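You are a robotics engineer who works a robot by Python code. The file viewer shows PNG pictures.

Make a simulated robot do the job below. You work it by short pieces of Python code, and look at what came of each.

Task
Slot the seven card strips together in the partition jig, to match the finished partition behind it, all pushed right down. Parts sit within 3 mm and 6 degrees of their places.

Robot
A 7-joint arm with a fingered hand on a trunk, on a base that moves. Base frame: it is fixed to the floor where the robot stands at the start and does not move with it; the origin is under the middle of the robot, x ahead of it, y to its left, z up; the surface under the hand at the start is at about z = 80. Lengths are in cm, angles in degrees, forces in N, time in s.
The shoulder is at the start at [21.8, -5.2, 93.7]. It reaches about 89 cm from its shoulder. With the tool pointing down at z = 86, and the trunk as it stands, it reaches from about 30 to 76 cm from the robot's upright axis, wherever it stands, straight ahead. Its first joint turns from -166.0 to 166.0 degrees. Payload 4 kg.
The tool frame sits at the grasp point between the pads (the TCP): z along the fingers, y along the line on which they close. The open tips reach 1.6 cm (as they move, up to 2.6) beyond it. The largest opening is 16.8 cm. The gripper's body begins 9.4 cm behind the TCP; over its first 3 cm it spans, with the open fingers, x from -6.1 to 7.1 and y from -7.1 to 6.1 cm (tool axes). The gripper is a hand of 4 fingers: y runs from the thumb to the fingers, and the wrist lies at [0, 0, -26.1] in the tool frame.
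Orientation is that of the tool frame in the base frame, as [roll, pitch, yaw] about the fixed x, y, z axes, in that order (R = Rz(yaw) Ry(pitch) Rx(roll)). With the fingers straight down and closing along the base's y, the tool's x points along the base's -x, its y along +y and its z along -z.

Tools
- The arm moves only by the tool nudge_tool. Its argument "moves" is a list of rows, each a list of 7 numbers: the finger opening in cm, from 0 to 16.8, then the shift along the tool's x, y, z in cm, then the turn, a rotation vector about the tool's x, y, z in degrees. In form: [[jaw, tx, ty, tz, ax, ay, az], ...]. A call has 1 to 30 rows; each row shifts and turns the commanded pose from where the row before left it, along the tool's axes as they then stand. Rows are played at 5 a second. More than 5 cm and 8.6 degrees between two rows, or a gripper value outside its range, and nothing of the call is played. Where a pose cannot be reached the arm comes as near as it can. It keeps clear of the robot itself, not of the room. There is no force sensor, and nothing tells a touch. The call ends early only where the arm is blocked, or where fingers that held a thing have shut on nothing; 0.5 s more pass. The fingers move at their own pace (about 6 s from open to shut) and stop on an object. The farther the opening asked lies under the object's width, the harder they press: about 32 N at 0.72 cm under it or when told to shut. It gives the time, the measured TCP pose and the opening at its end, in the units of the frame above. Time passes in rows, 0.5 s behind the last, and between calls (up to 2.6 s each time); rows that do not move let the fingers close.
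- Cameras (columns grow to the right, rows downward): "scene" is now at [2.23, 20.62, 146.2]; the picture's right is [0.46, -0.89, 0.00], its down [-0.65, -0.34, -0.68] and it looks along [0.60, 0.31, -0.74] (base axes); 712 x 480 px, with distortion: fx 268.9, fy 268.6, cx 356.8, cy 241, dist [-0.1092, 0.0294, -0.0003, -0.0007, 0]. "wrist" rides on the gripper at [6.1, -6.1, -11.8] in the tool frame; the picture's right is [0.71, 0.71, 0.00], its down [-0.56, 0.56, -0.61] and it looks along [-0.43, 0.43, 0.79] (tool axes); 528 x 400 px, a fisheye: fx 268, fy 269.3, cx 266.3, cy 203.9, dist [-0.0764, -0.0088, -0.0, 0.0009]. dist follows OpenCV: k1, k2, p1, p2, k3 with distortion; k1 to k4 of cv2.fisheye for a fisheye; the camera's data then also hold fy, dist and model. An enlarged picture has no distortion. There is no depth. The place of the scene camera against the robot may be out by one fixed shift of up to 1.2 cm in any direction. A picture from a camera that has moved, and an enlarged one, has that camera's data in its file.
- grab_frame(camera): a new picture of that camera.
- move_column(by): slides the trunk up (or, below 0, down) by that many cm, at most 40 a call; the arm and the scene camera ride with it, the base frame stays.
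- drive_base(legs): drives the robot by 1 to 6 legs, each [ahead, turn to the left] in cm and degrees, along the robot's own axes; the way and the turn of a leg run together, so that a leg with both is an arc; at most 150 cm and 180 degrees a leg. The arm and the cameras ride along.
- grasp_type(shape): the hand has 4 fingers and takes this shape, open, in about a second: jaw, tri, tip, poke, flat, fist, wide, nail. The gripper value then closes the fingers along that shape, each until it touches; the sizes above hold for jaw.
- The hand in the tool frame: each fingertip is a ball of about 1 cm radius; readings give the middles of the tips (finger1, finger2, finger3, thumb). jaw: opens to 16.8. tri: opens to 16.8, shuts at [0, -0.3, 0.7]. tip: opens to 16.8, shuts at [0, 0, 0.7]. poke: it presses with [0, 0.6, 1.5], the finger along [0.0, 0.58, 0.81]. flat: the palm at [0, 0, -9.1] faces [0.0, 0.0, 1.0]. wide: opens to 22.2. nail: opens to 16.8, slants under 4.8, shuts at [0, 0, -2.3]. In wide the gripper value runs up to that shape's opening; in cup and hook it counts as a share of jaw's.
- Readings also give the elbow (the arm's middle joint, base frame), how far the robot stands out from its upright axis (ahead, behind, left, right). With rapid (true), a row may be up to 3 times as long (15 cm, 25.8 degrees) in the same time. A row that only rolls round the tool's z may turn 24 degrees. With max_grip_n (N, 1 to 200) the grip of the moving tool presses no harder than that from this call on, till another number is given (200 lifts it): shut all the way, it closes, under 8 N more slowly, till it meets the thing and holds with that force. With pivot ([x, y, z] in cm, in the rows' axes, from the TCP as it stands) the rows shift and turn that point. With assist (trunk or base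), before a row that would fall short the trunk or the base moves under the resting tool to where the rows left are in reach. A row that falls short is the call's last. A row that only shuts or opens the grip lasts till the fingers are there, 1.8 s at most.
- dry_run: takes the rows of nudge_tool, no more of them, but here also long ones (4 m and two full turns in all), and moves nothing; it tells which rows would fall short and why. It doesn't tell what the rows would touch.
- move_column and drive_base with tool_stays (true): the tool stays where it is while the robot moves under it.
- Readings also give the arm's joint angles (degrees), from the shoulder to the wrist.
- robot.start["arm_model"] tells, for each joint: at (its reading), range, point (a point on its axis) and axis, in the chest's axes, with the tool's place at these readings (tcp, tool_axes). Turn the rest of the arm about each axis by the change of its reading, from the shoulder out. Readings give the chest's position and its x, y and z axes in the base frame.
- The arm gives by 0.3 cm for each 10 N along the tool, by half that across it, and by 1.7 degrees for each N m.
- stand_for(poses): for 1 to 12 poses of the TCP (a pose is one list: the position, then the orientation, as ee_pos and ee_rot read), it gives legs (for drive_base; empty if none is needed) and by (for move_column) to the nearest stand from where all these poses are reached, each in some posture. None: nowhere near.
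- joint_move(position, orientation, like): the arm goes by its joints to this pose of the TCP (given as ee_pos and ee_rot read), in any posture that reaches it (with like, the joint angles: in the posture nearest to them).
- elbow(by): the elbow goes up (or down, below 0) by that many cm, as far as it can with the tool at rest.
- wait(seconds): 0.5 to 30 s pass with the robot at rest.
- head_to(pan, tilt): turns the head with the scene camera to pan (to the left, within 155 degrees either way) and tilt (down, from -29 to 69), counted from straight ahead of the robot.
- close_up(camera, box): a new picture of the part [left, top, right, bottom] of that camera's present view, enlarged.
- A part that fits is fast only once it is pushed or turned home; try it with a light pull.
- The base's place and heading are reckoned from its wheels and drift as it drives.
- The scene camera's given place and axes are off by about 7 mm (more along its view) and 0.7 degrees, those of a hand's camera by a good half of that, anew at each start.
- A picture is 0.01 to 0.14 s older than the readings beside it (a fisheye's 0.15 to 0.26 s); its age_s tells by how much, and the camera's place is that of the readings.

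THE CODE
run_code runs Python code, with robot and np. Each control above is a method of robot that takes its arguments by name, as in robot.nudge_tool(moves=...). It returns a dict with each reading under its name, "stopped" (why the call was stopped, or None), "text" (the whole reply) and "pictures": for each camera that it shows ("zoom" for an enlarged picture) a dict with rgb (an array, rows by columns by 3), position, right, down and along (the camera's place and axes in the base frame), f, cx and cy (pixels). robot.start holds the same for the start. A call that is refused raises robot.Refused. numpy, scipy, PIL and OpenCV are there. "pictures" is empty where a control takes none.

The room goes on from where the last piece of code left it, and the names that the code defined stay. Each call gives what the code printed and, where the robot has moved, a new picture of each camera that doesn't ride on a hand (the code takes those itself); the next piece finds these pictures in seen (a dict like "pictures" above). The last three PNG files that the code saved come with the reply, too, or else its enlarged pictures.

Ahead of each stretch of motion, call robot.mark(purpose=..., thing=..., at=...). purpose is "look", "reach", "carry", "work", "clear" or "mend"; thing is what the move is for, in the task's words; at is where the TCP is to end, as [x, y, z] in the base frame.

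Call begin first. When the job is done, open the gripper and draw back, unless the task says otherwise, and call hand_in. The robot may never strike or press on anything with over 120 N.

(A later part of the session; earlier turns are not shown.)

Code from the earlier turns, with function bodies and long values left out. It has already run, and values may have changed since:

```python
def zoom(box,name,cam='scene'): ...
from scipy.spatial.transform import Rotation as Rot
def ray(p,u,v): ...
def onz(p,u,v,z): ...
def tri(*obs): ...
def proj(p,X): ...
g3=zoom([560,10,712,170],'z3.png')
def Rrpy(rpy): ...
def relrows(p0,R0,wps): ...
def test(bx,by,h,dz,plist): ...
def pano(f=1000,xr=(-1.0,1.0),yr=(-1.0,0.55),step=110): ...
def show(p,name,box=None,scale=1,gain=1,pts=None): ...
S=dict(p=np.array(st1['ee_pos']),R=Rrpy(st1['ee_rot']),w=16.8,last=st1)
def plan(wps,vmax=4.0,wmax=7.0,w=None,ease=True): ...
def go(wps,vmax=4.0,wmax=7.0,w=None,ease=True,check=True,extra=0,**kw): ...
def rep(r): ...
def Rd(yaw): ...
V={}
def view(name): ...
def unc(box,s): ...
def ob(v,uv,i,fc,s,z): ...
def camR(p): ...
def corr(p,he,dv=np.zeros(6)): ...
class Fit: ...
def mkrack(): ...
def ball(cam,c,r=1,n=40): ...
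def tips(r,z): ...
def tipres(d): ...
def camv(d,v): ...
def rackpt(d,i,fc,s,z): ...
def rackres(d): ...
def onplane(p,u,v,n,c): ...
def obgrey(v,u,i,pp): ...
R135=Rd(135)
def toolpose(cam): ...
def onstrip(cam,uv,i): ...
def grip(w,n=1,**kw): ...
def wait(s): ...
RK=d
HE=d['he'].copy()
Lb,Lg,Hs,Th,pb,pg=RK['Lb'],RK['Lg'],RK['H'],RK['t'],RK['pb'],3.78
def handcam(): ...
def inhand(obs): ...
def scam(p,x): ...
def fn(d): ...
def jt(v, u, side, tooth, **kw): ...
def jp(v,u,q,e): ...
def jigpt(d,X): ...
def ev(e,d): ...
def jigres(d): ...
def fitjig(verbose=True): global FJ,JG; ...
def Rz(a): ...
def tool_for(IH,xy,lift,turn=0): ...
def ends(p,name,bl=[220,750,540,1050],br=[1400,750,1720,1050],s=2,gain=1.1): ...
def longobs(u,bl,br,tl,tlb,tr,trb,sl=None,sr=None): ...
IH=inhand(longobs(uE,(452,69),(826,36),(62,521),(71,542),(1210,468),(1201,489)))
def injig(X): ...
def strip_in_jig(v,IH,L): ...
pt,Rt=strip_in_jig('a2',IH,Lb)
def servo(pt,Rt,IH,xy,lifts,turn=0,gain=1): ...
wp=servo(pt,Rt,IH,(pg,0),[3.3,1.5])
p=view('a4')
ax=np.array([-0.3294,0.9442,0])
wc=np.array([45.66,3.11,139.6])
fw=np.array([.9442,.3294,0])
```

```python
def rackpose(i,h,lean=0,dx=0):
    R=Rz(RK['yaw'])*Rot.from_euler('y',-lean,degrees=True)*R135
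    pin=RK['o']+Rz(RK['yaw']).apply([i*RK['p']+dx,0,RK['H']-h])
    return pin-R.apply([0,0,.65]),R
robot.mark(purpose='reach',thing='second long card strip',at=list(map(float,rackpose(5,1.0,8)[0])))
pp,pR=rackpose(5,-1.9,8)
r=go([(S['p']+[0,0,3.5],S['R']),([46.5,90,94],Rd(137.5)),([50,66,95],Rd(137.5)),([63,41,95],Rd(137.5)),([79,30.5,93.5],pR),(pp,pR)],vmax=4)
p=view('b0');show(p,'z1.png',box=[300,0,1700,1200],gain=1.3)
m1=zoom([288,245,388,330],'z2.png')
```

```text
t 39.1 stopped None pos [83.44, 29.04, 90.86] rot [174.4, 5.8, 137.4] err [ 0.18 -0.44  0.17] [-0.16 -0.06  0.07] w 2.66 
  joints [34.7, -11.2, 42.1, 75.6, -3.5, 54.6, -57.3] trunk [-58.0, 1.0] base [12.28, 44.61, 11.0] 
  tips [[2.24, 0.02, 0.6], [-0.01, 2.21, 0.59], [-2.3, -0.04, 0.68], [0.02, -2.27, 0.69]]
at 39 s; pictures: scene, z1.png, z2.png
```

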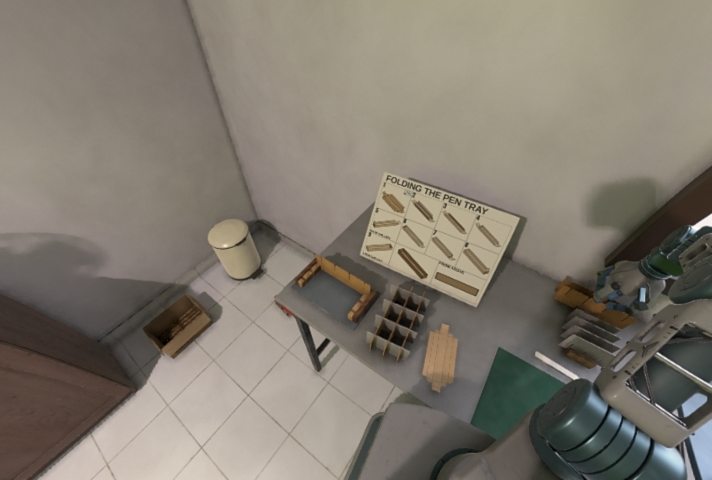

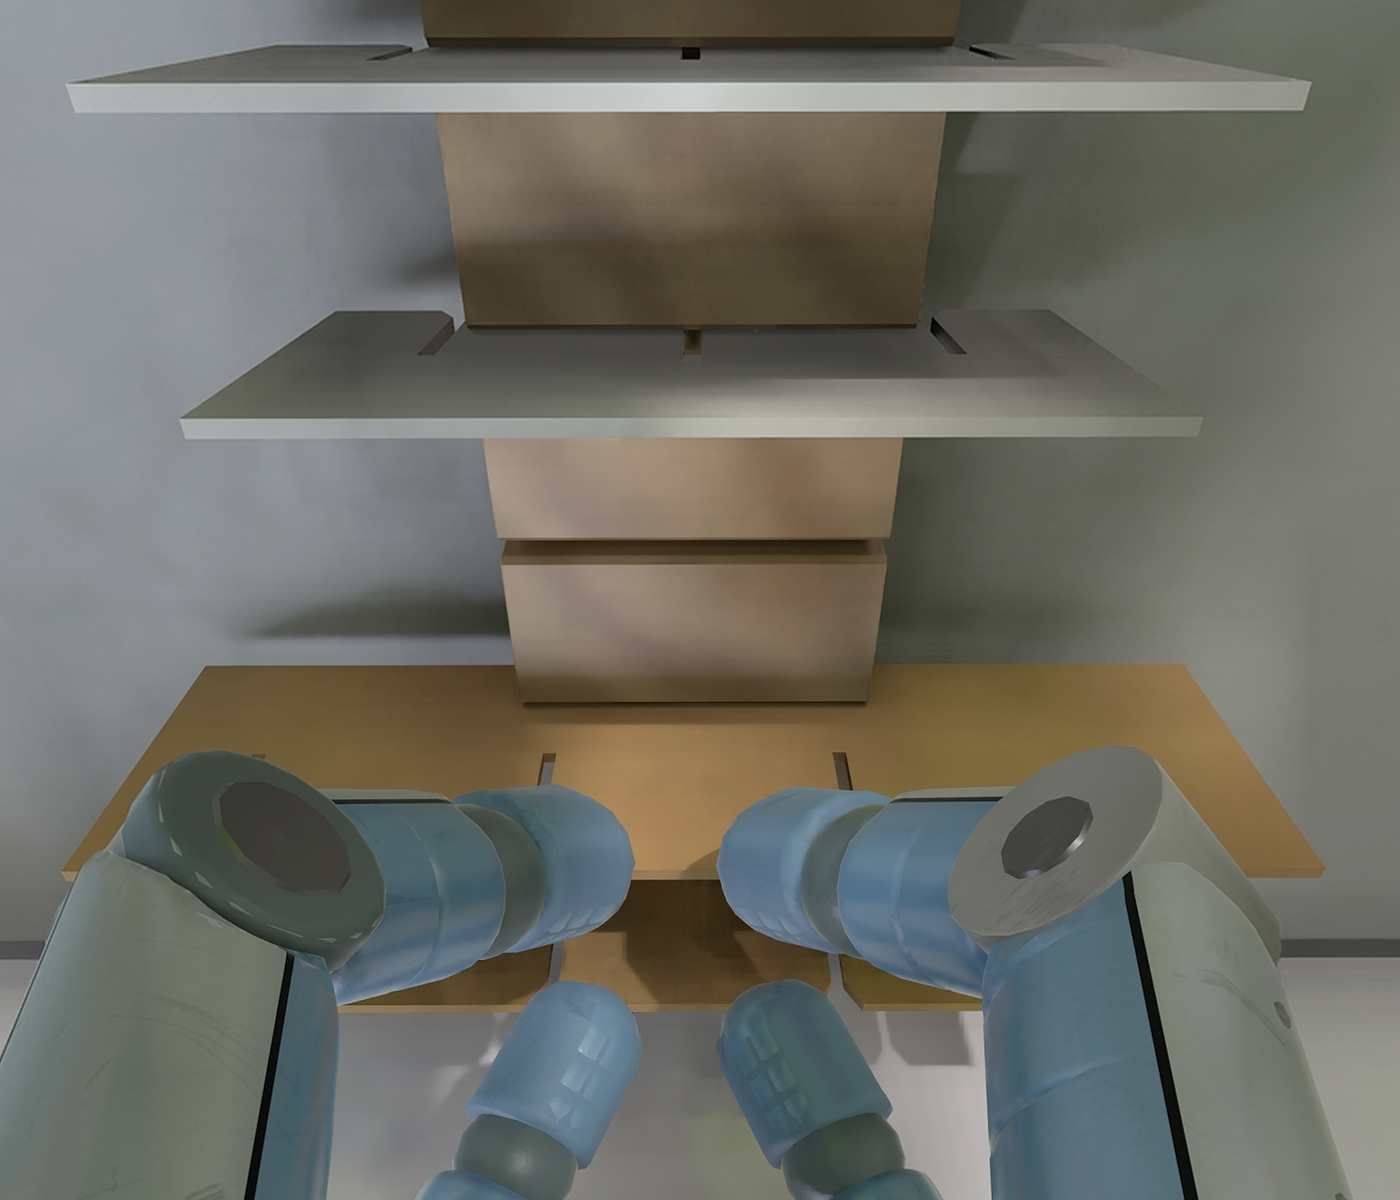

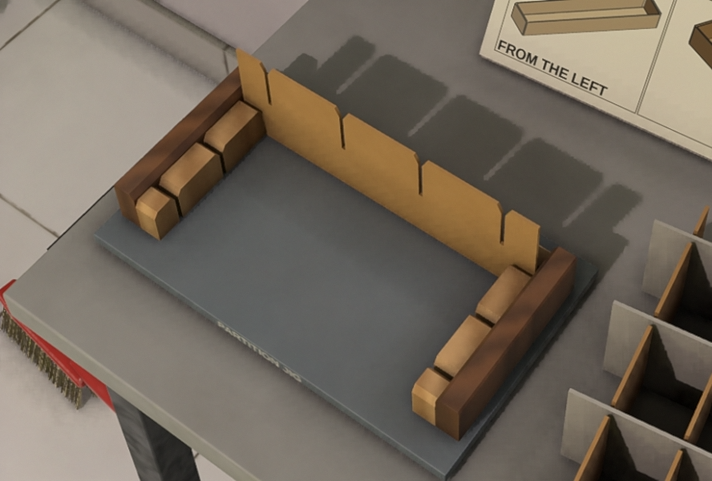

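```python
def rackloc(v,obs):
    # obs: (uv,i,face,s,z); every strip may lean
    F=Fit();F.add('v',np.zeros(6),[.15,.15,.08,.12,.12,.15]);F.add('lean',np.zeros(7),.3);F.add('dy',np.zeros(7),.03)
    def X(d,i,fc,s,z): return RK['o']+Rz(RK['yaw']).apply([i*RK['p']+fc*Th/2+d['lean'][i]*(z-.6)/(Hs-.6),s+d['dy'][i],z])
    d=F.solve(lambda d:proj(corr(V[v],HE,d['v']),[X(d,*o[1:]) for o in obs])-np.array([o[0] for o in obs]))
    pt,Rt=toolpose(corr(V[v],HE,d['v']))
    print('dv',d['v'],'lean',d['lean'],'dy',d['dy'],'res',np.abs(F.res).max(),'\ntool',pt,(Rt*R135.inv()).as_rotvec(degrees=True),'cmd',S['p'])
    return pt,Rt,d
def so(u,i,tl=None,tlb=None,tr=None,trb=None,bl=None,br=None):
    L=Lg if i<4 else Lb
    return [(u(*q),i,*e) for q,e in zip([tl,tlb,tr,trb,bl,br],[(-1,-L,Hs),(1,-L,Hs),(-1,L,Hs),(1,L,Hs),(-1,-L,0),(-1,L,0)]) if q]
u=unc([300,0],1)
pt,Rt,d=rackloc('b0',so(u,2,(65,84),(74,113),(1312,82),(1304,110),(277,45),(1104,44))+so(u,3,(179,419),(185,439),(1204,417),(1199,436),(335,311),(1051,310))+so(u,5,(62,872),(65,881),(1326,869),(1323,878),(206,666),(1184,664)))
gp,gR=rackpose(5,1.0,8,d['lean'][5]*.5);print(gp-pt)
off=S['p']-pt
```

```text
dv [ 0.15 -0.13  0.04  0.12  0.18 -0.12] lean [ 0.    0.    0.   -0.3   0.   -0.02  0.  ] dy [-0.    0.   -0.    0.01  0.    0.    0.  ] res 3.235071201426308 
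tool [83.32 29.23 90.69] [ 0.16 -7.87  2.57] cmd [83.26 29.48 90.69]
[-0.07  0.26 -2.9 ]
at 39 s; pictures: none, as the robot has not moved
```

```python
r=go([(gp+off+[0,0,2.0],gR),(gp+off,gR)],vmax=0.9)
zoom([170,120,370,300],'z1.png','wrist');
T=np.array(r['fingertips'])
assert abs(r['ee_pos'][2]-S['p'][2])<0.3 and np.abs(np.linalg.norm(T[:,:2],axis=1)-2.26).max()<.3
r=grip(0,max_grip_n=20)
p=view('b1');show(p,'z2.png',scale=.6)
```

```text
t 40.2 stopped None pos [83.24, 29.43, 87.76] rot [174.4, 5.7, 137.3] err [ 0.05 -0.31 -0.03] [-0.09  0.01 -0.03] w 2.66 
  joints [34.6, -11.4, 44.6, 77.6, -3.1, 50.1, -57.4] trunk [-58.0, 1.0] base [12.28, 44.61, 11.0] 
  tips [[2.24, 0.02, 0.6], [-0.01, 2.21, 0.59], [-2.3, -0.04, 0.68], [0.02, -2.27, 0.69]]
t 42.0 stopped None pos [83.25, 29.49, 87.91] rot [174.5, 5.6, 137.3] err [ 0.06 -0.25  0.12] [-0.1   0.15 -0.04] w 0.56 
  joints [34.6, -11.4, 44.6, 77.6, -3.0, 50.2, -57.4] trunk [-58.0, 1.0] base [12.28, 44.61, 11.0] 
  tips [[1.09, 0.04, 0.48], [0.01, 1.18, 0.56], [-1.08, -0.01, 0.56], [0.1, -1.04, 0.61]]
at 42 s; pictures: scene, z1.png, z2.png
```

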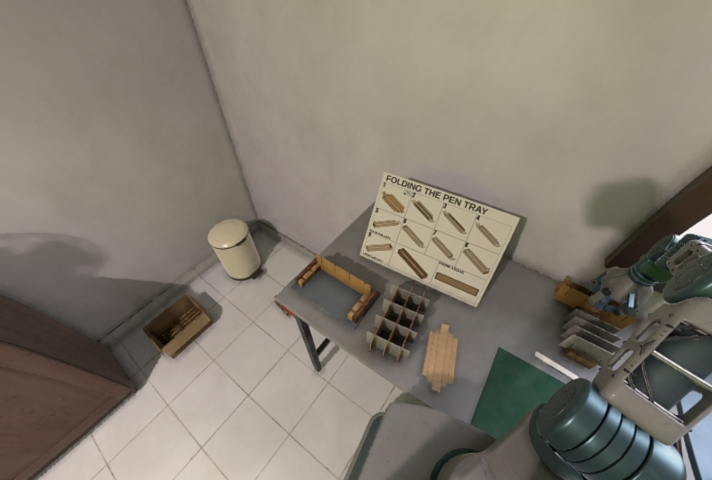

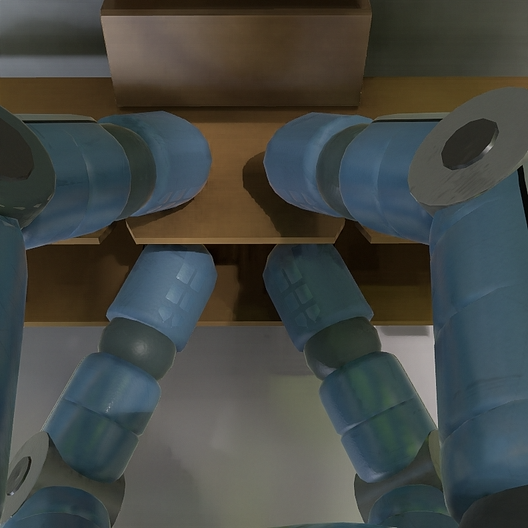

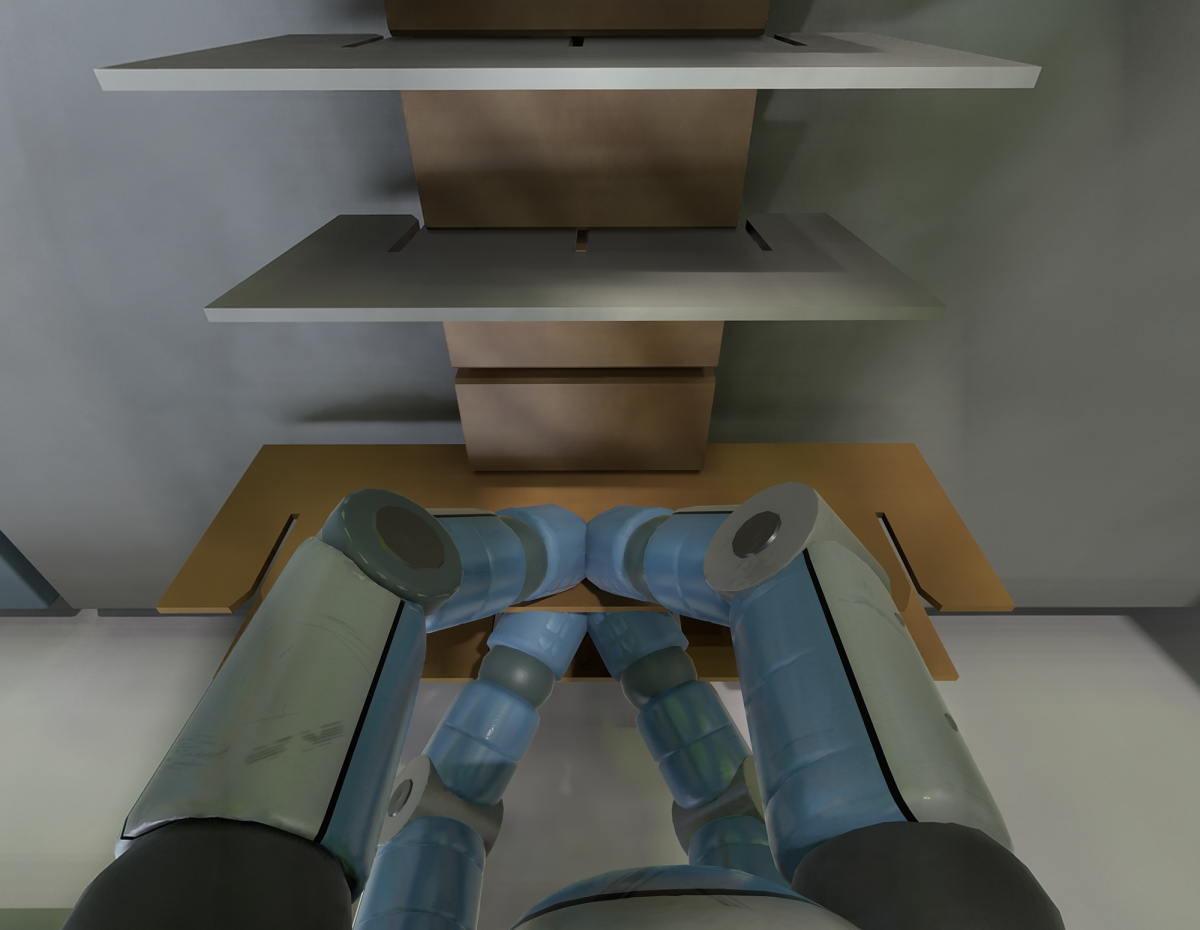

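```python
robot.mark(purpose='carry',thing='second long card strip',at=[42.3,98.1,87.7])
r=go([(S['p']+[0,0,2.6],S['R']),(S['p']+[-1.5,0,9],S['R'])],vmax=1.6)
p=view('b2');show(p,'z1.png',scale=.6);uE=ends(p,'z2.png',bl=[220,700,540,1060],br=[1420,700,1740,1060])
```

```text
t 43.9 stopped None pos [81.7, 29.52, 96.86] rot [174.4, 5.8, 137.3] err [ 0.01 -0.22  0.07] [-0.16 -0.06 -0.03] w 0.56 
  joints [34.6, -10.8, 33.7, 77.1, -4.3, 61.3, -56.6] trunk [-58.0, 1.0] base [12.28, 44.61, 11.0] 
  tips [[1.09, 0.04, 0.48], [0.01, 1.18, 0.56], [-1.08, -0.01, 0.56], [-0.02, -1.08, 0.58]]
at 44 s; pictures: scene, z1.png, z2.png
```

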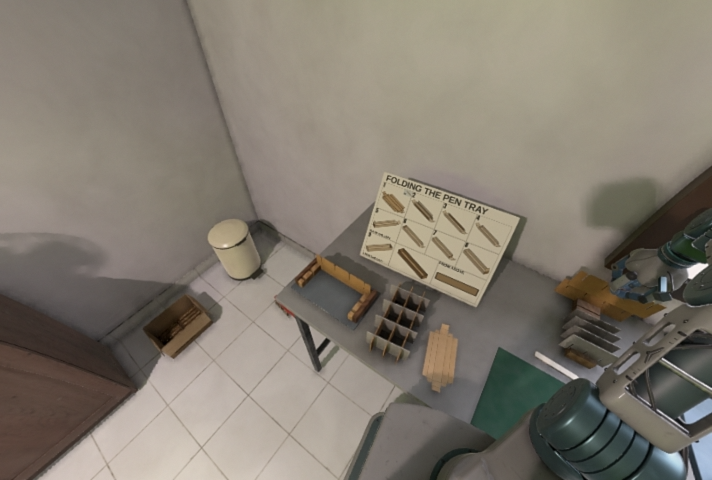

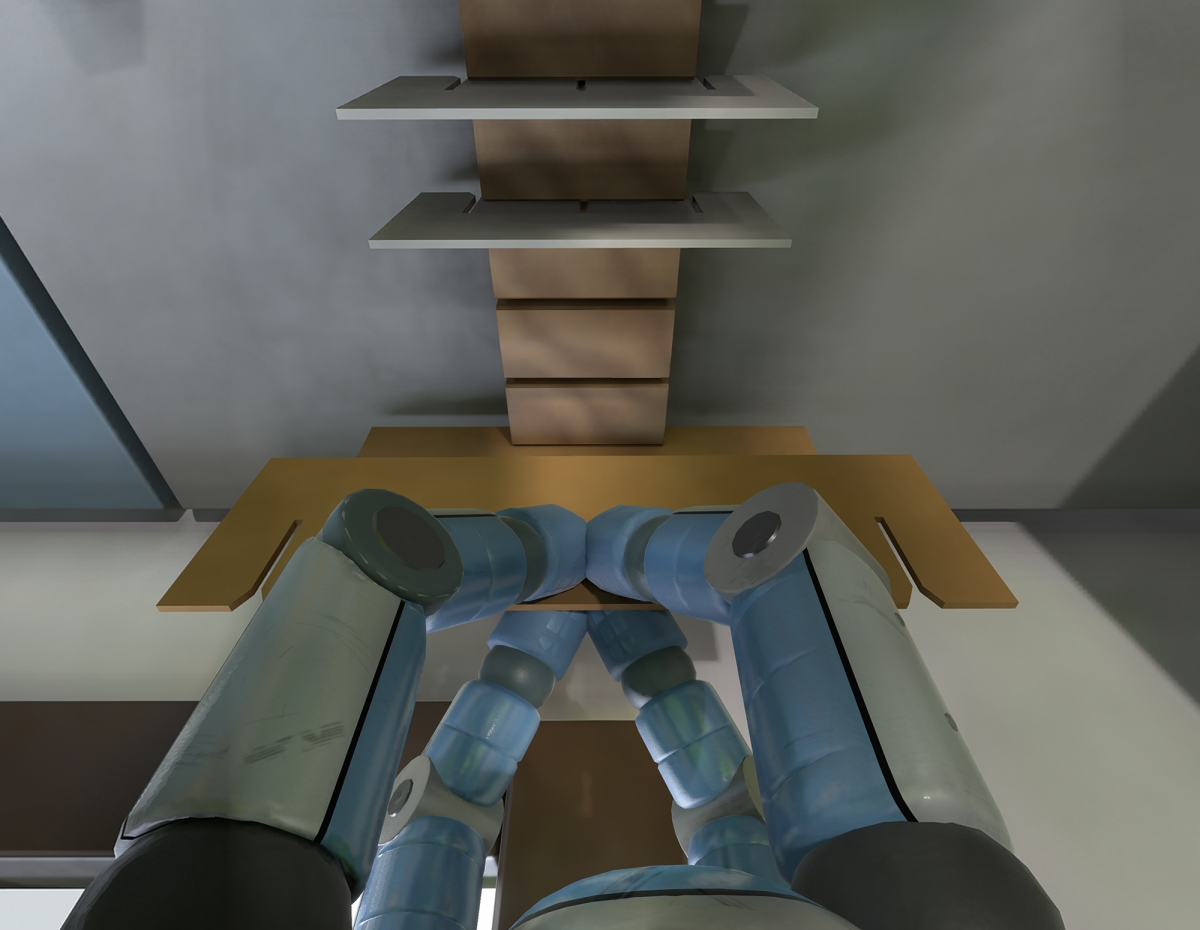

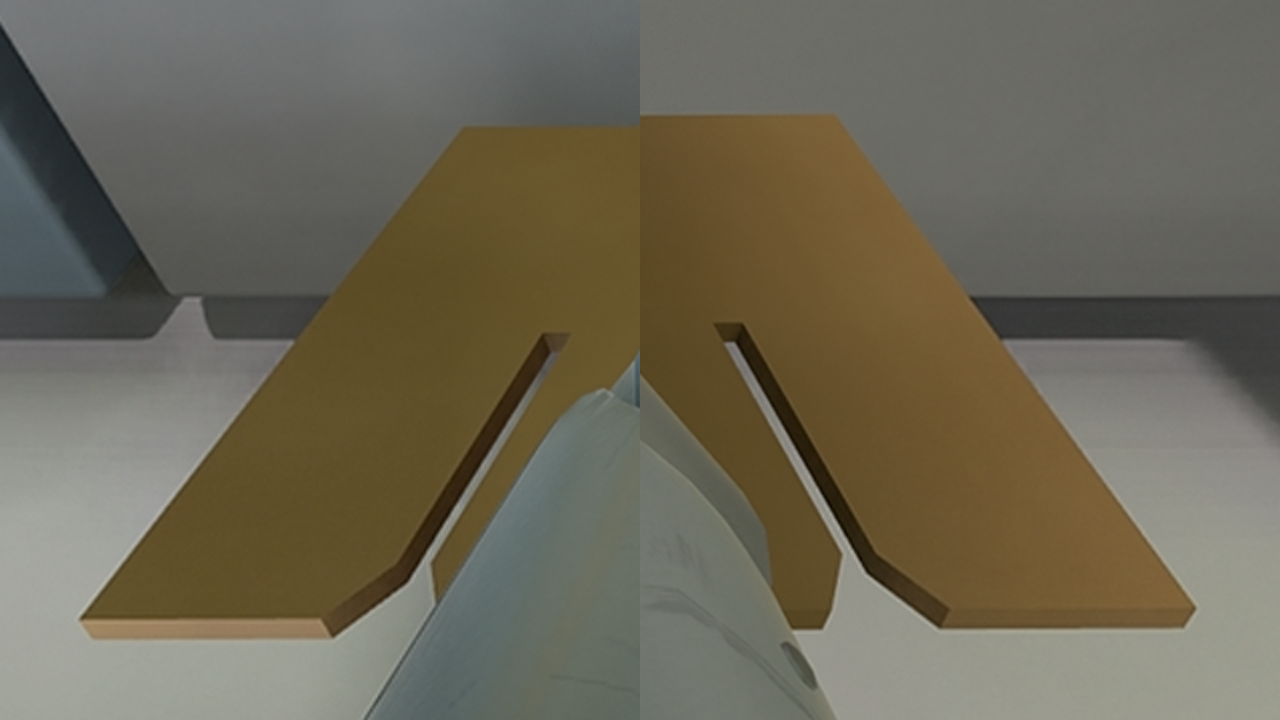

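```python
IH=inhand(longobs(uE,(463,127),(835,114),(79,619),(89,639),(1197,607),(1186,628)))
tp,tR=tool_for(IH,(0,0),3.9);tp=tp+[-.1,.15,-.05];print(tp)
r=go([([60,42,97.5],tR),([46,68,97.5],tR),(tp+[.3,-6,5],tR),(tp+[0,-.5,2],tR),(tp,tR)],vmax=4)
p=view('b3');show(p,'z1.png',scale=.6);uE=ends(p,'z2.png',bl=[220,700,540,1060],br=[1420,700,1740,1060])
```

```text
in hand [ 0.2  -0.03  0.44  0.35  5.4   0.42] sd [0.01 0.03 0.01 0.17 0.14 0.14] max res 1.8996704279686583
[42.06 98.25 91.4 ]
t 48.9 stopped None pos [42.26, 98.13, 91.69] rot [176.3, 4.1, 137.0] err [ 0.2  -0.12  0.29] [ 0.04 -0.11  0.01] w 0.55 
  joints [-21.1, -50.4, 34.9, 85.9, 10.4, 58.1, 26.3] trunk [-58.0, 1.0] base [12.28, 44.61, 11.0] 
  tips [[1.09, 0.04, 0.48], [0.01, 1.18, 0.56], [-0.99, 0.01, 0.62], [-0.02, -1.08, 0.58]]
at 49 s; pictures: scene, z1.png, z2.png
```

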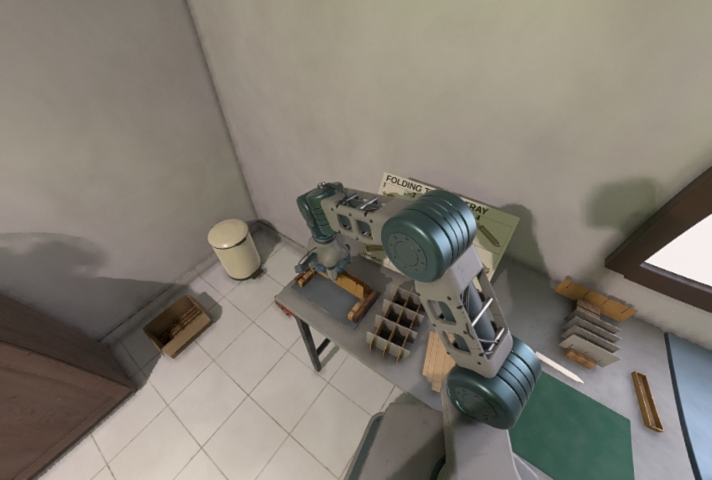

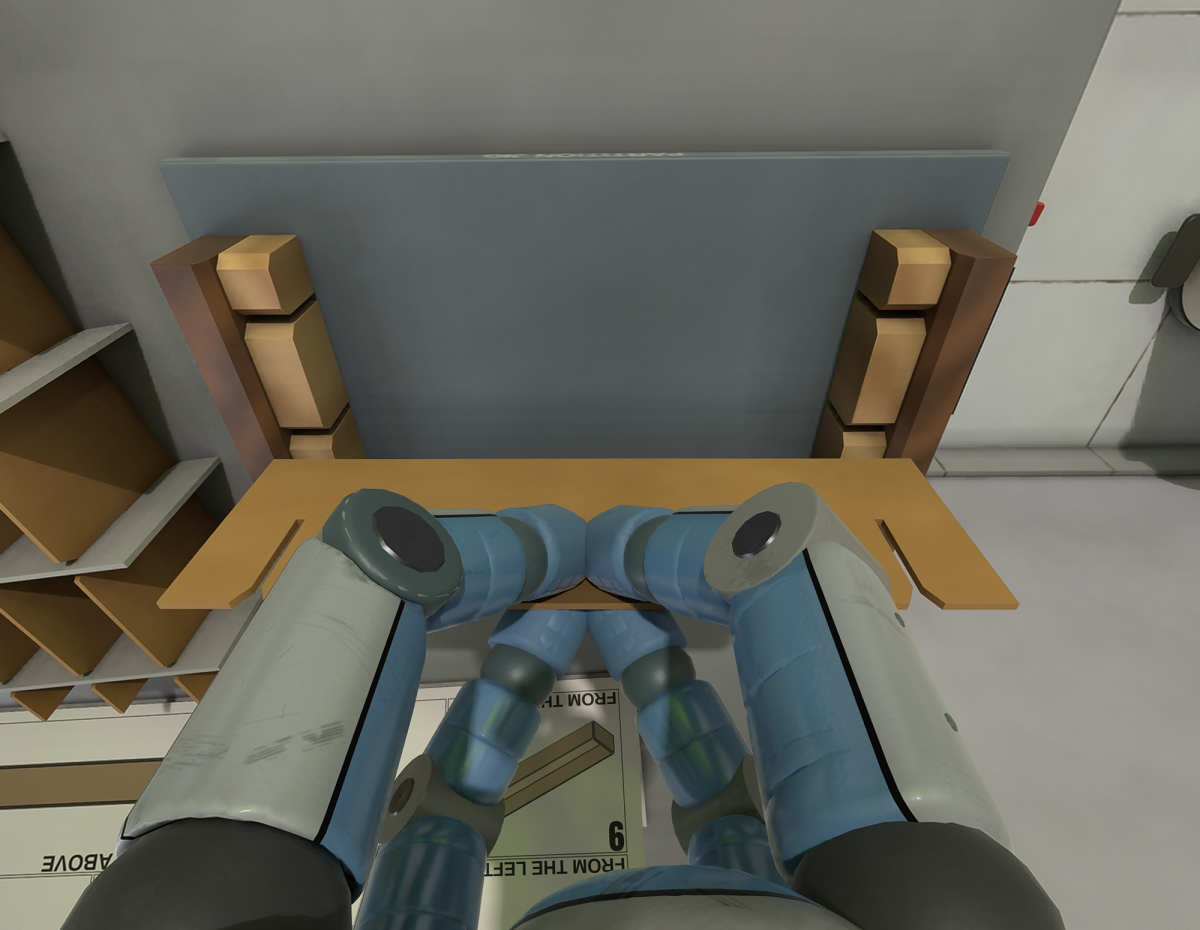

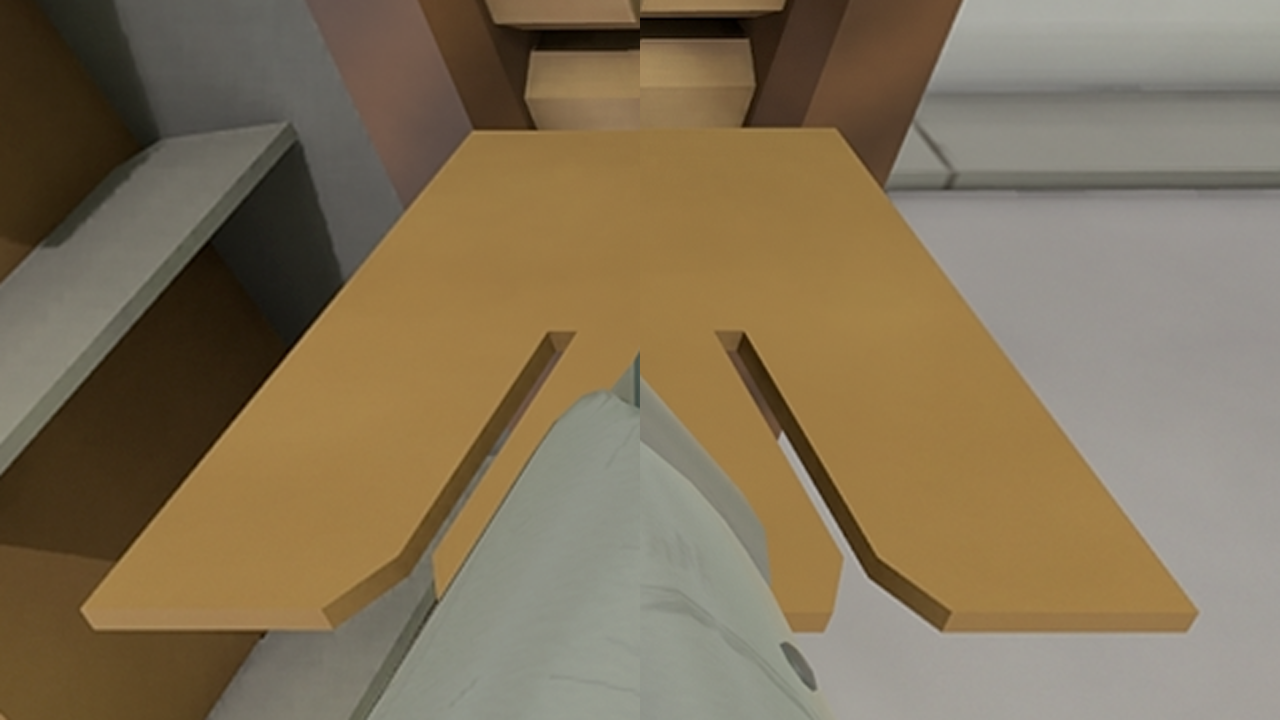

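```python
uJ=ends(V['b3'],'z1.png',bl=[240,240,640,800],br=[1320,240,1720,800],s=2,gain=1.3)
```

```text
at 49 s; pictures: z1.png
```

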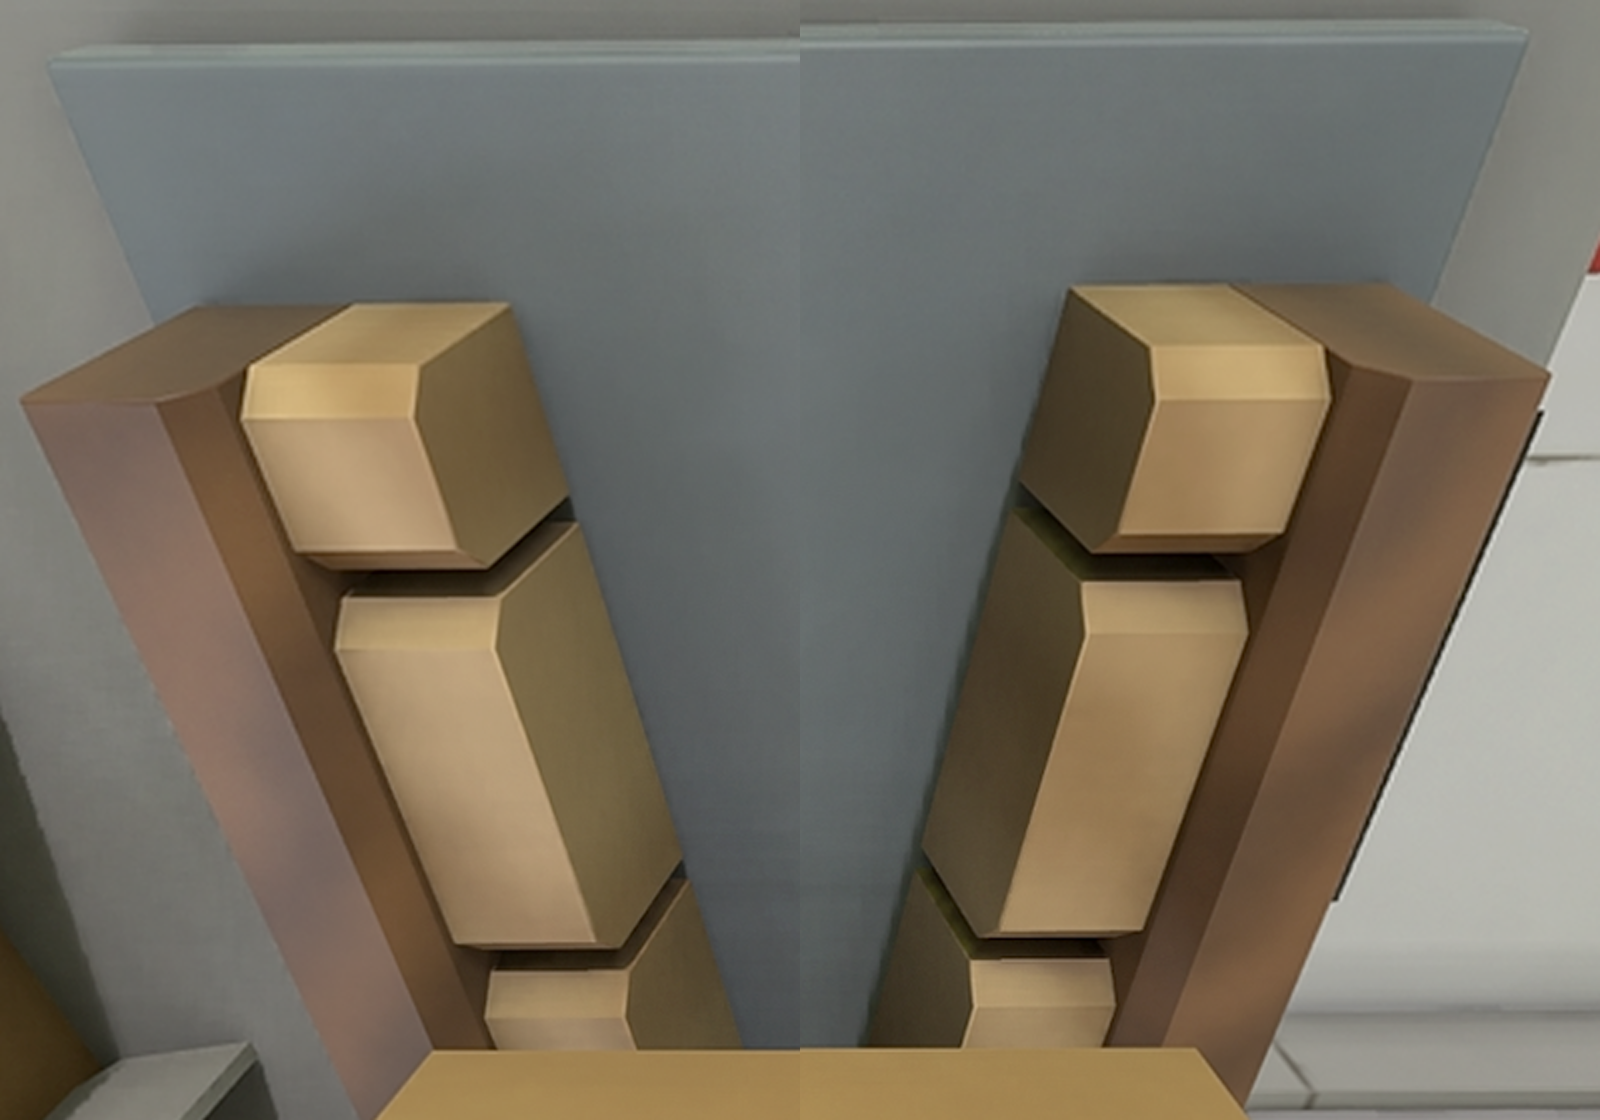

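```python
v='b3'
jt(v,uJ,-1,0,bin=(510,303),bif=(569,494),sin=(421,364),son=(249,367),tin=(414,418),ton=(242,420),tif=(455,549),tof=(294,551))
jt(v,uJ,-1,1,bin=(578,522),bif=(683,858),sin=(500,596),son=(343,598),tin=(495,648),ton=(336,651),tif=(593,942),tof=(455,943))
jt(v,uJ,-1,2,bin=(689,879),sin=(629,968),son=(492,970),tin=(626,1017),ton=(487,1018))
jt(v,uJ,1,0,bin=(1071,287),bif=(1021,479),sin=(1151,346),son=(1324,345),tin=(1157,401),ton=(1331,400),tif=(1120,534),tof=(1283,533))
jt(v,uJ,1,1,bin=(1014,507),bif=(923,847),sin=(1082,581),son=(1241,580),tin=(1087,634),ton=(1248,633),tif=(1001,932),tof=(1141,931))
jt(v,uJ,1,2,sin=(970,959),son=(1108,958),tin=(974,1007),ton=(1114,1006))
for s,qs in [(1,[(1551,376),(1411,379),(1528,37)]),(-1,[(21,402),(160,403),(49,63)])]:
    for q,e_ in zip(qs,['[-xe,%d*y2,hs]','[-xe,%d*y1,hs]','[-xp,%d*yp,0]']): jp(v,uJ,q,e_%s)
fitjig(False);print(JG['jo'],JG['jyaw'],JG['pg'],JG['yo'],JG[v])
IH=inhand(longobs(uE,(473,130),(835,128),(81,610),(91,630),(1199,612),(1189,633)))
pt,Rt=strip_in_jig(v,IH,Lb)
```

```text
rms 0.7359826007832069 max 3.6821146459508327 ('a1', (1731.25, 348.25), '[-pg-sw,1*yi,ht-cd]')
[42.31 98.08 81.15] 2.526191116639907 3.7814143258492448 10.416484362451715 [ 0.01 -0.02 -0.05 -0.15 -0.05  0.04]
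in hand [ 0.19 -0.02  0.43  0.58  4.45  0.24] sd [0.01 0.03 0.01 0.17 0.14 0.14] max res 2.351919160409466
corners in jig
 [[  0.08 -10.27   4.01]
 [  0.13  10.56   4.13]
 [ -0.07 -10.31  10.9 ]
 [ -0.02  10.52  11.02]]
at 49 s; pictures: none, as the robot has not moved
```

```python
wp=servo(pt,Rt,IH,(0,0),[3.3,1.5])
r=go(wp,vmax=0.6)
p=view('b4');show(p,'z1.png',scale=.6)
```

```text
t 50.6 stopped None pos [42.04, 98.42, 89.32] rot [177.2, 3.3, 137.2] err [-0.07  0.28  0.48] [ 0.31 -0.14  0.02] w 0.54 
  joints [-20.9, -49.6, 37.8, 85.9, 7.6, 55.6, 27.7] trunk [-58.0, 1.0] base [12.28, 44.61, 11.0] 
  tips [[1.09, 0.04, 0.48], [0.01, 1.18, 0.56], [-0.99, 0.01, 0.62], [-0.02, -1.08, 0.58]]
at 51 s; pictures: scene, z1.png
```

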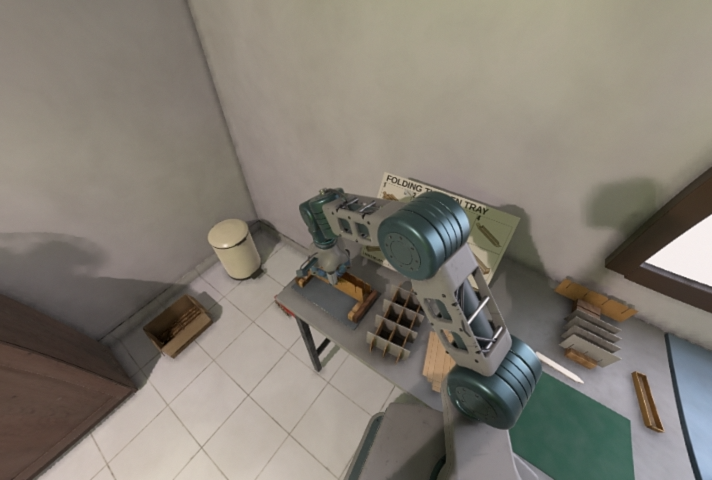

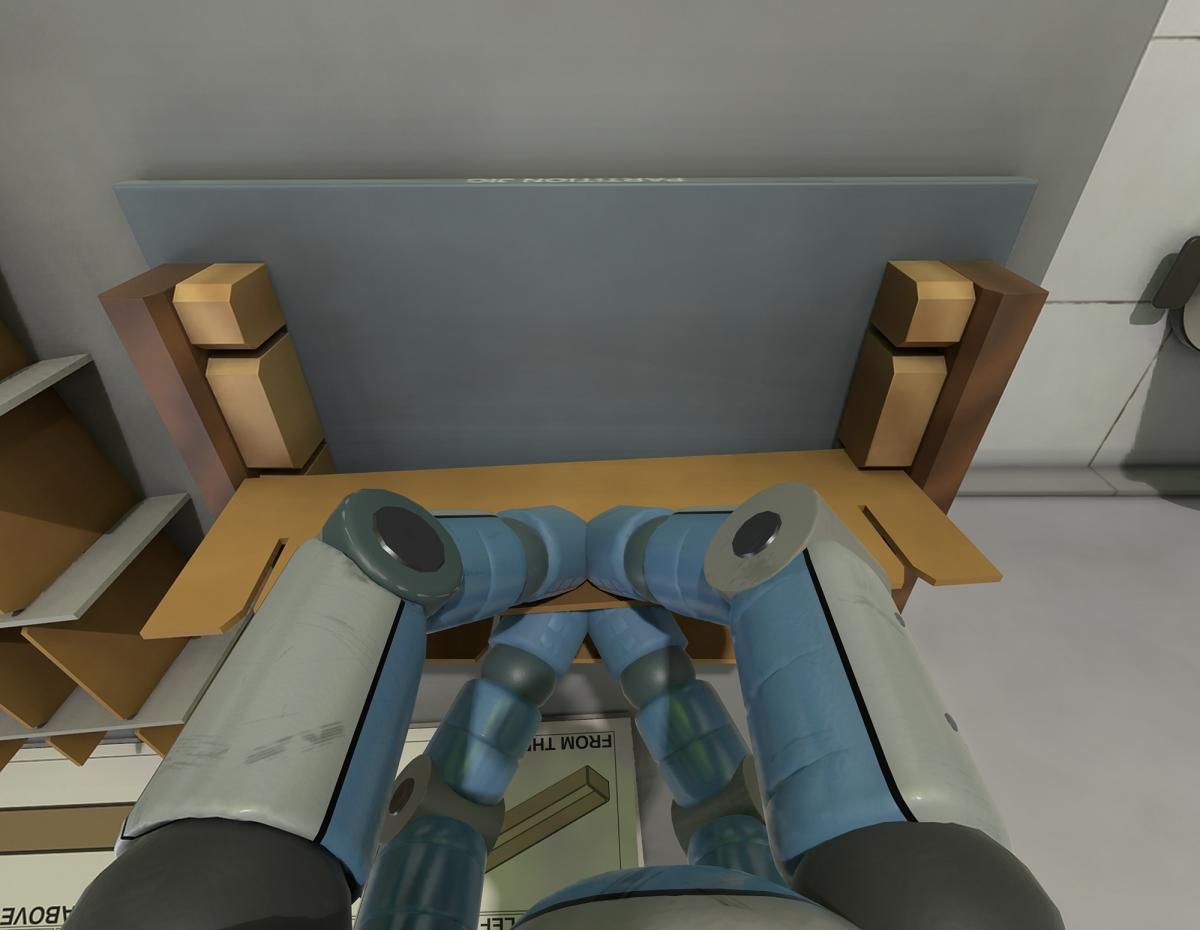

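```python
uE=ends(V['b4'],'z1.png',bl=[200,700,600,1100],br=[1340,700,1740,1100],gain=1.3)
q=zoom([85,150,175,240],'z2.png','wrist')
q=zoom([335,270,395,330],'z3.png')
```

```text
at 51 s; pictures: z1.png, z2.png, z3.png
```

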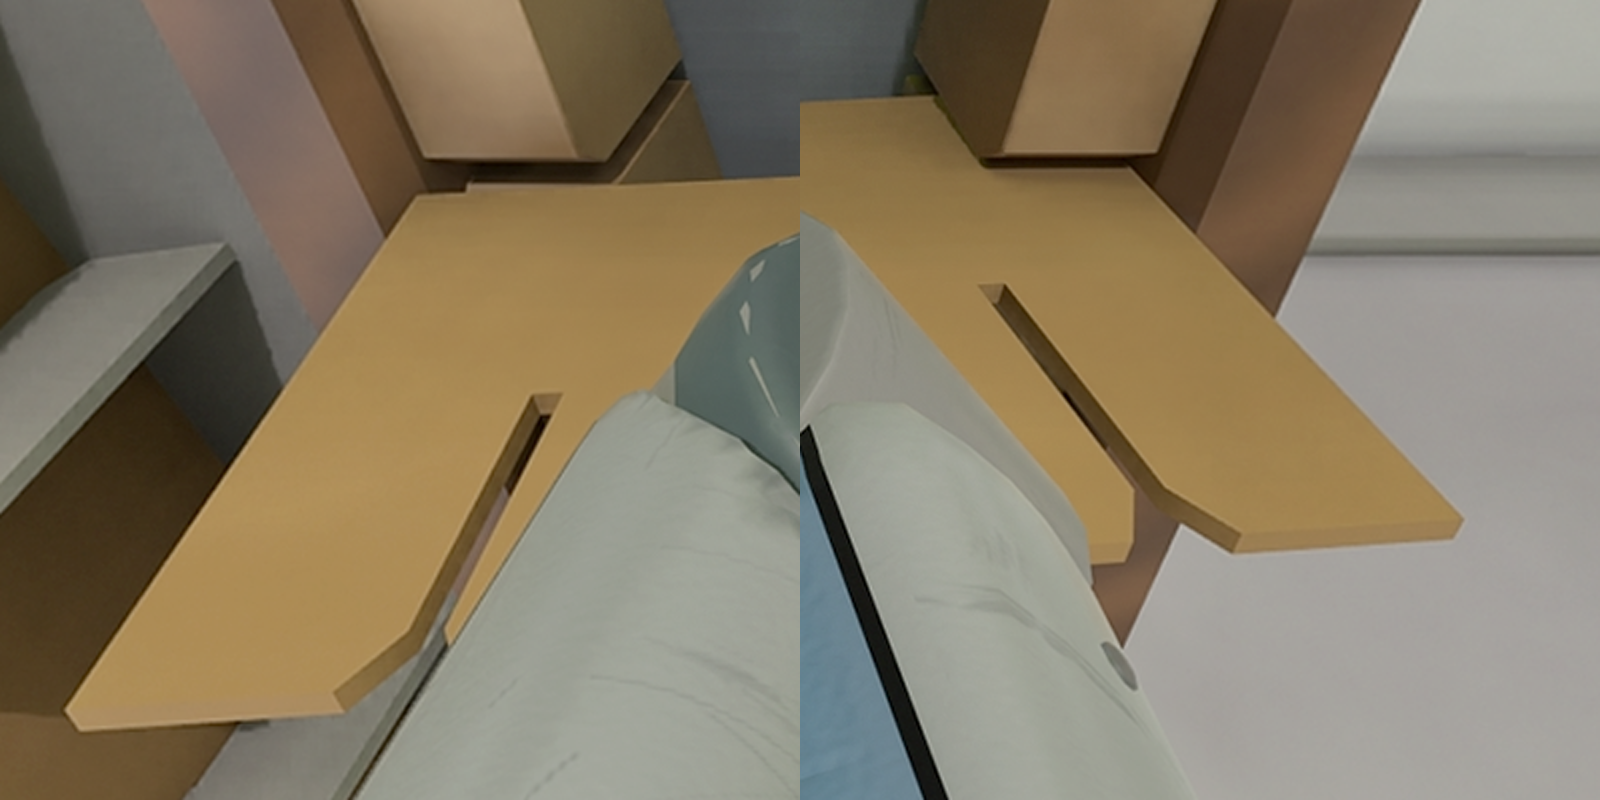

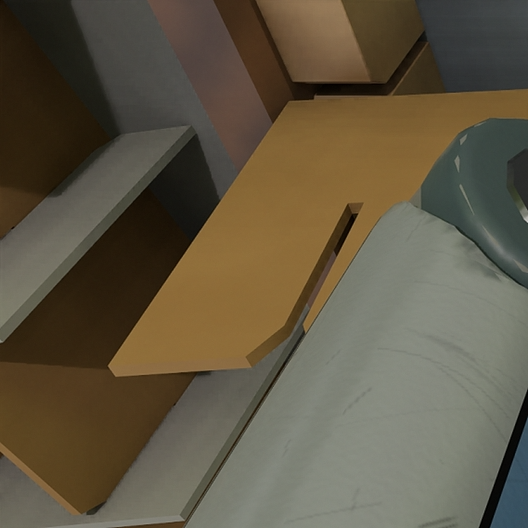

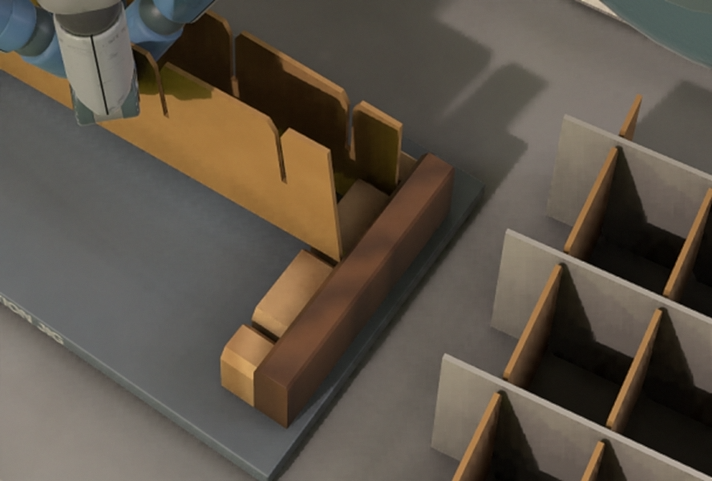

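```python
uJ=ends(V['b4'],'z1.png',bl=[150,280,570,820],br=[1360,280,1780,820],s=2,gain=1.3)
```

```text
at 51 s; pictures: z1.png
```

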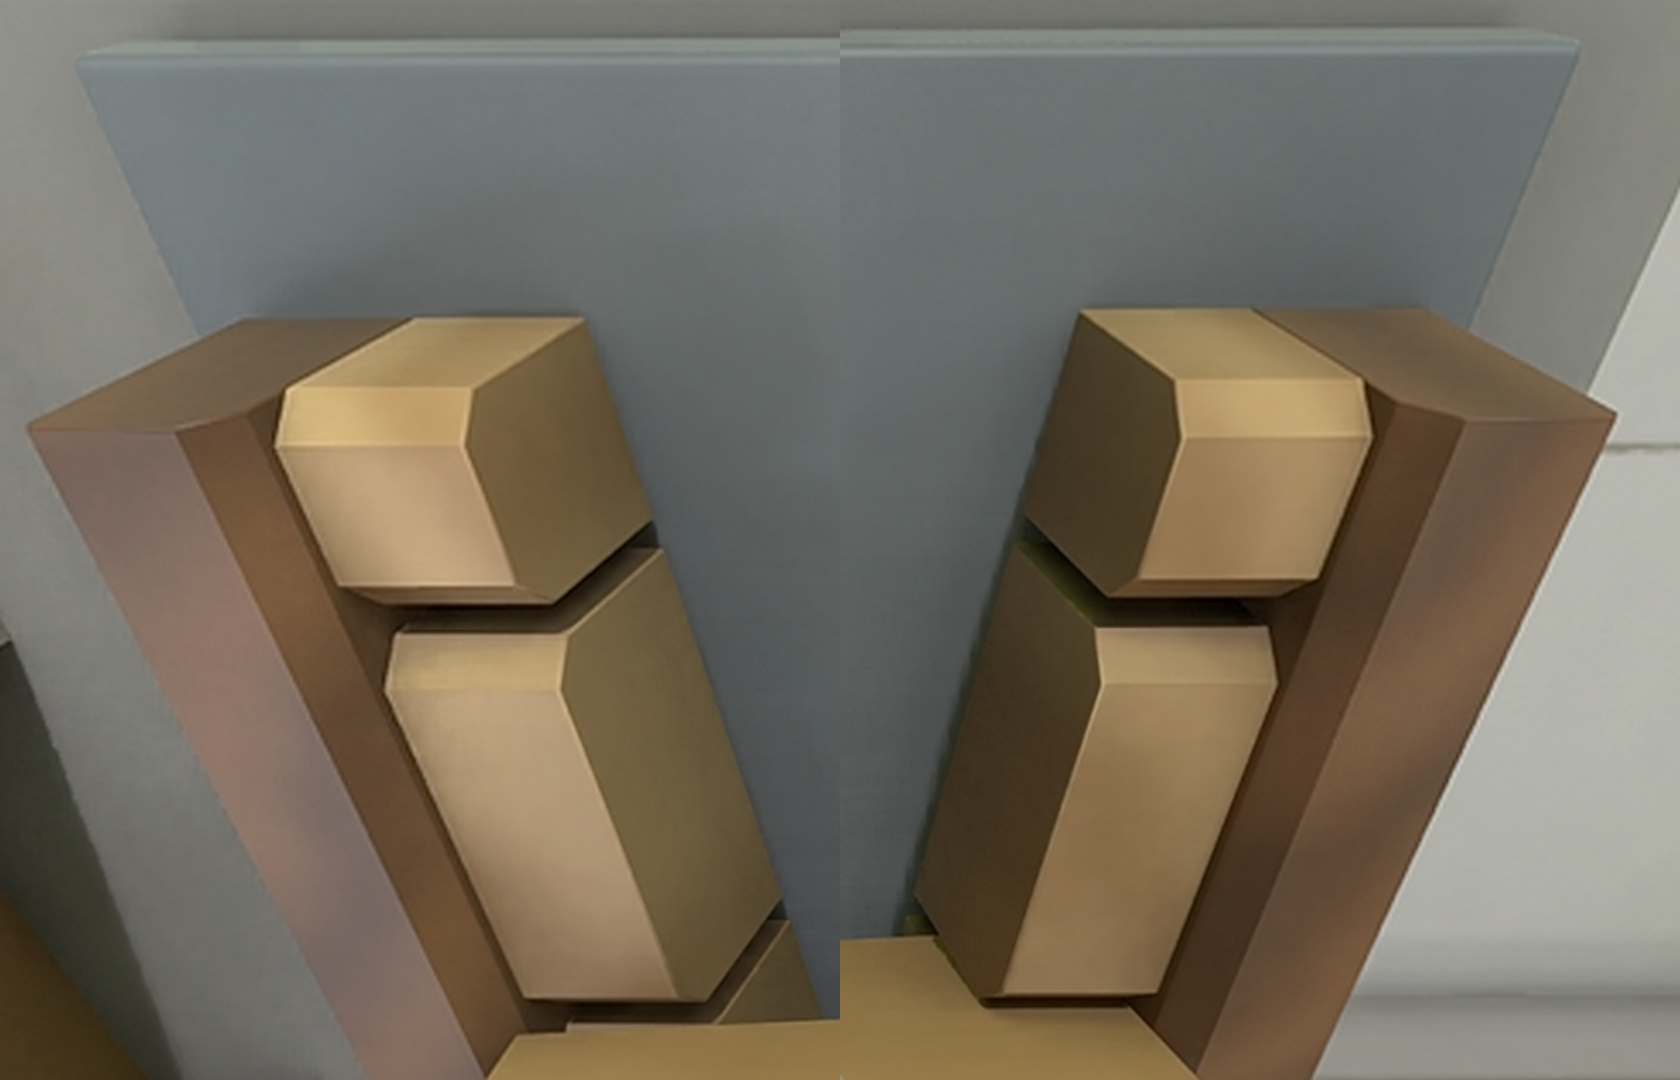

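```python
v='b4'
jt(v,uJ,-1,0,bin=(583,318),bif=(653,517),sin=(473,386),son=(286,388),tin=(464,445),ton=(277,446),tif=(516,584),tof=(338,585))
jt(v,uJ,-1,1,bin=(662,548),bif=(783,898),sin=(569,631),son=(394,633),tin=(560,689),ton=(385,690),tif=(676,998),tof=(525,998))
jt(v,uJ,1,0,bin=(1081,310),bif=(1026,514),sin=(1175,380),son=(1362,380),tin=(1182,438),ton=(1371,438),tif=(1141,579),tof=(1318,578))
jt(v,uJ,1,1,bin=(1018,542),bif=(916,893),sin=(1096,627),son=(1268,626),tin=(1102,684),ton=(1277,684),tif=(1004,993),tof=(1157,993))
for s,qs in [(1,[(1617,416),(1464,419),(1581,50)]),(-1,[(26,429),(177,431),(76,63)])]:
    for q,e_ in zip(qs,['[-xe,%d*y2,hs]','[-xe,%d*y1,hs]','[-xp,%d*yp,0]']): jp(v,uJ,q,e_%s)
fitjig(False);print(JG['jo'],JG['jyaw'],JG['pg'],JG['yo'],JG[v])
def slotobs(u,a,b,c,d): return [(u(*q),[-Th/2,s,3.41]) for q,s in zip([a,b,c,d],[-8.335,-8.08,8.08,8.335]) if q]
IH=inhand(longobs(uE,(415,196),None,(64,710),(77,731),(1464,519),(1454,538))+slotobs(uE,(532,394),(562,393),(978,285),(1005,284)))
pt,Rt=strip_in_jig(v,IH,Lb)
ca=corr(V[v],HE,JG[v]);jx=Rz(JG['jyaw']).apply([1,0,0])
print('stop shoulder',[injig(onplane(ca,*uJ(*q),jx,jx@JG['jo']-JG['xe'])) for q in [(247,413),(1395,401),(412,319),(1251,309)]])
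```

```text
rms 0.7325774533348307 max 3.754718124532701 ('a1', (1731.25, 348.25), '[-pg-sw,1*yi,ht-cd]')
[42.35 98.1  81.12] 2.525949229723525 3.78440817604342 10.424810897238752 [-0.1  -0.06  0.03  0.02 -0.04 -0.02]
in hand [ 0.17  0.16  0.45 -5.22  3.54  0.37] sd [0.01 0.03 0.01 0.2  0.18 0.15] max res 1.1280459398433322
corners in jig
 [[ -0.05 -10.52   2.82]
 [ -0.04  10.21   0.79]
 [ -0.16  -9.85   9.68]
 [ -0.14  10.89   7.66]]
stop shoulder [array([ -5.57, -10.4 ,   2.75]), array([-5.57, 10.41,  2.67]), array([ -5.57, -10.46,  -0.  ]), array([-5.57, 10.44, -0.05])]
at 51 s; pictures: none, as the robot has not moved
```

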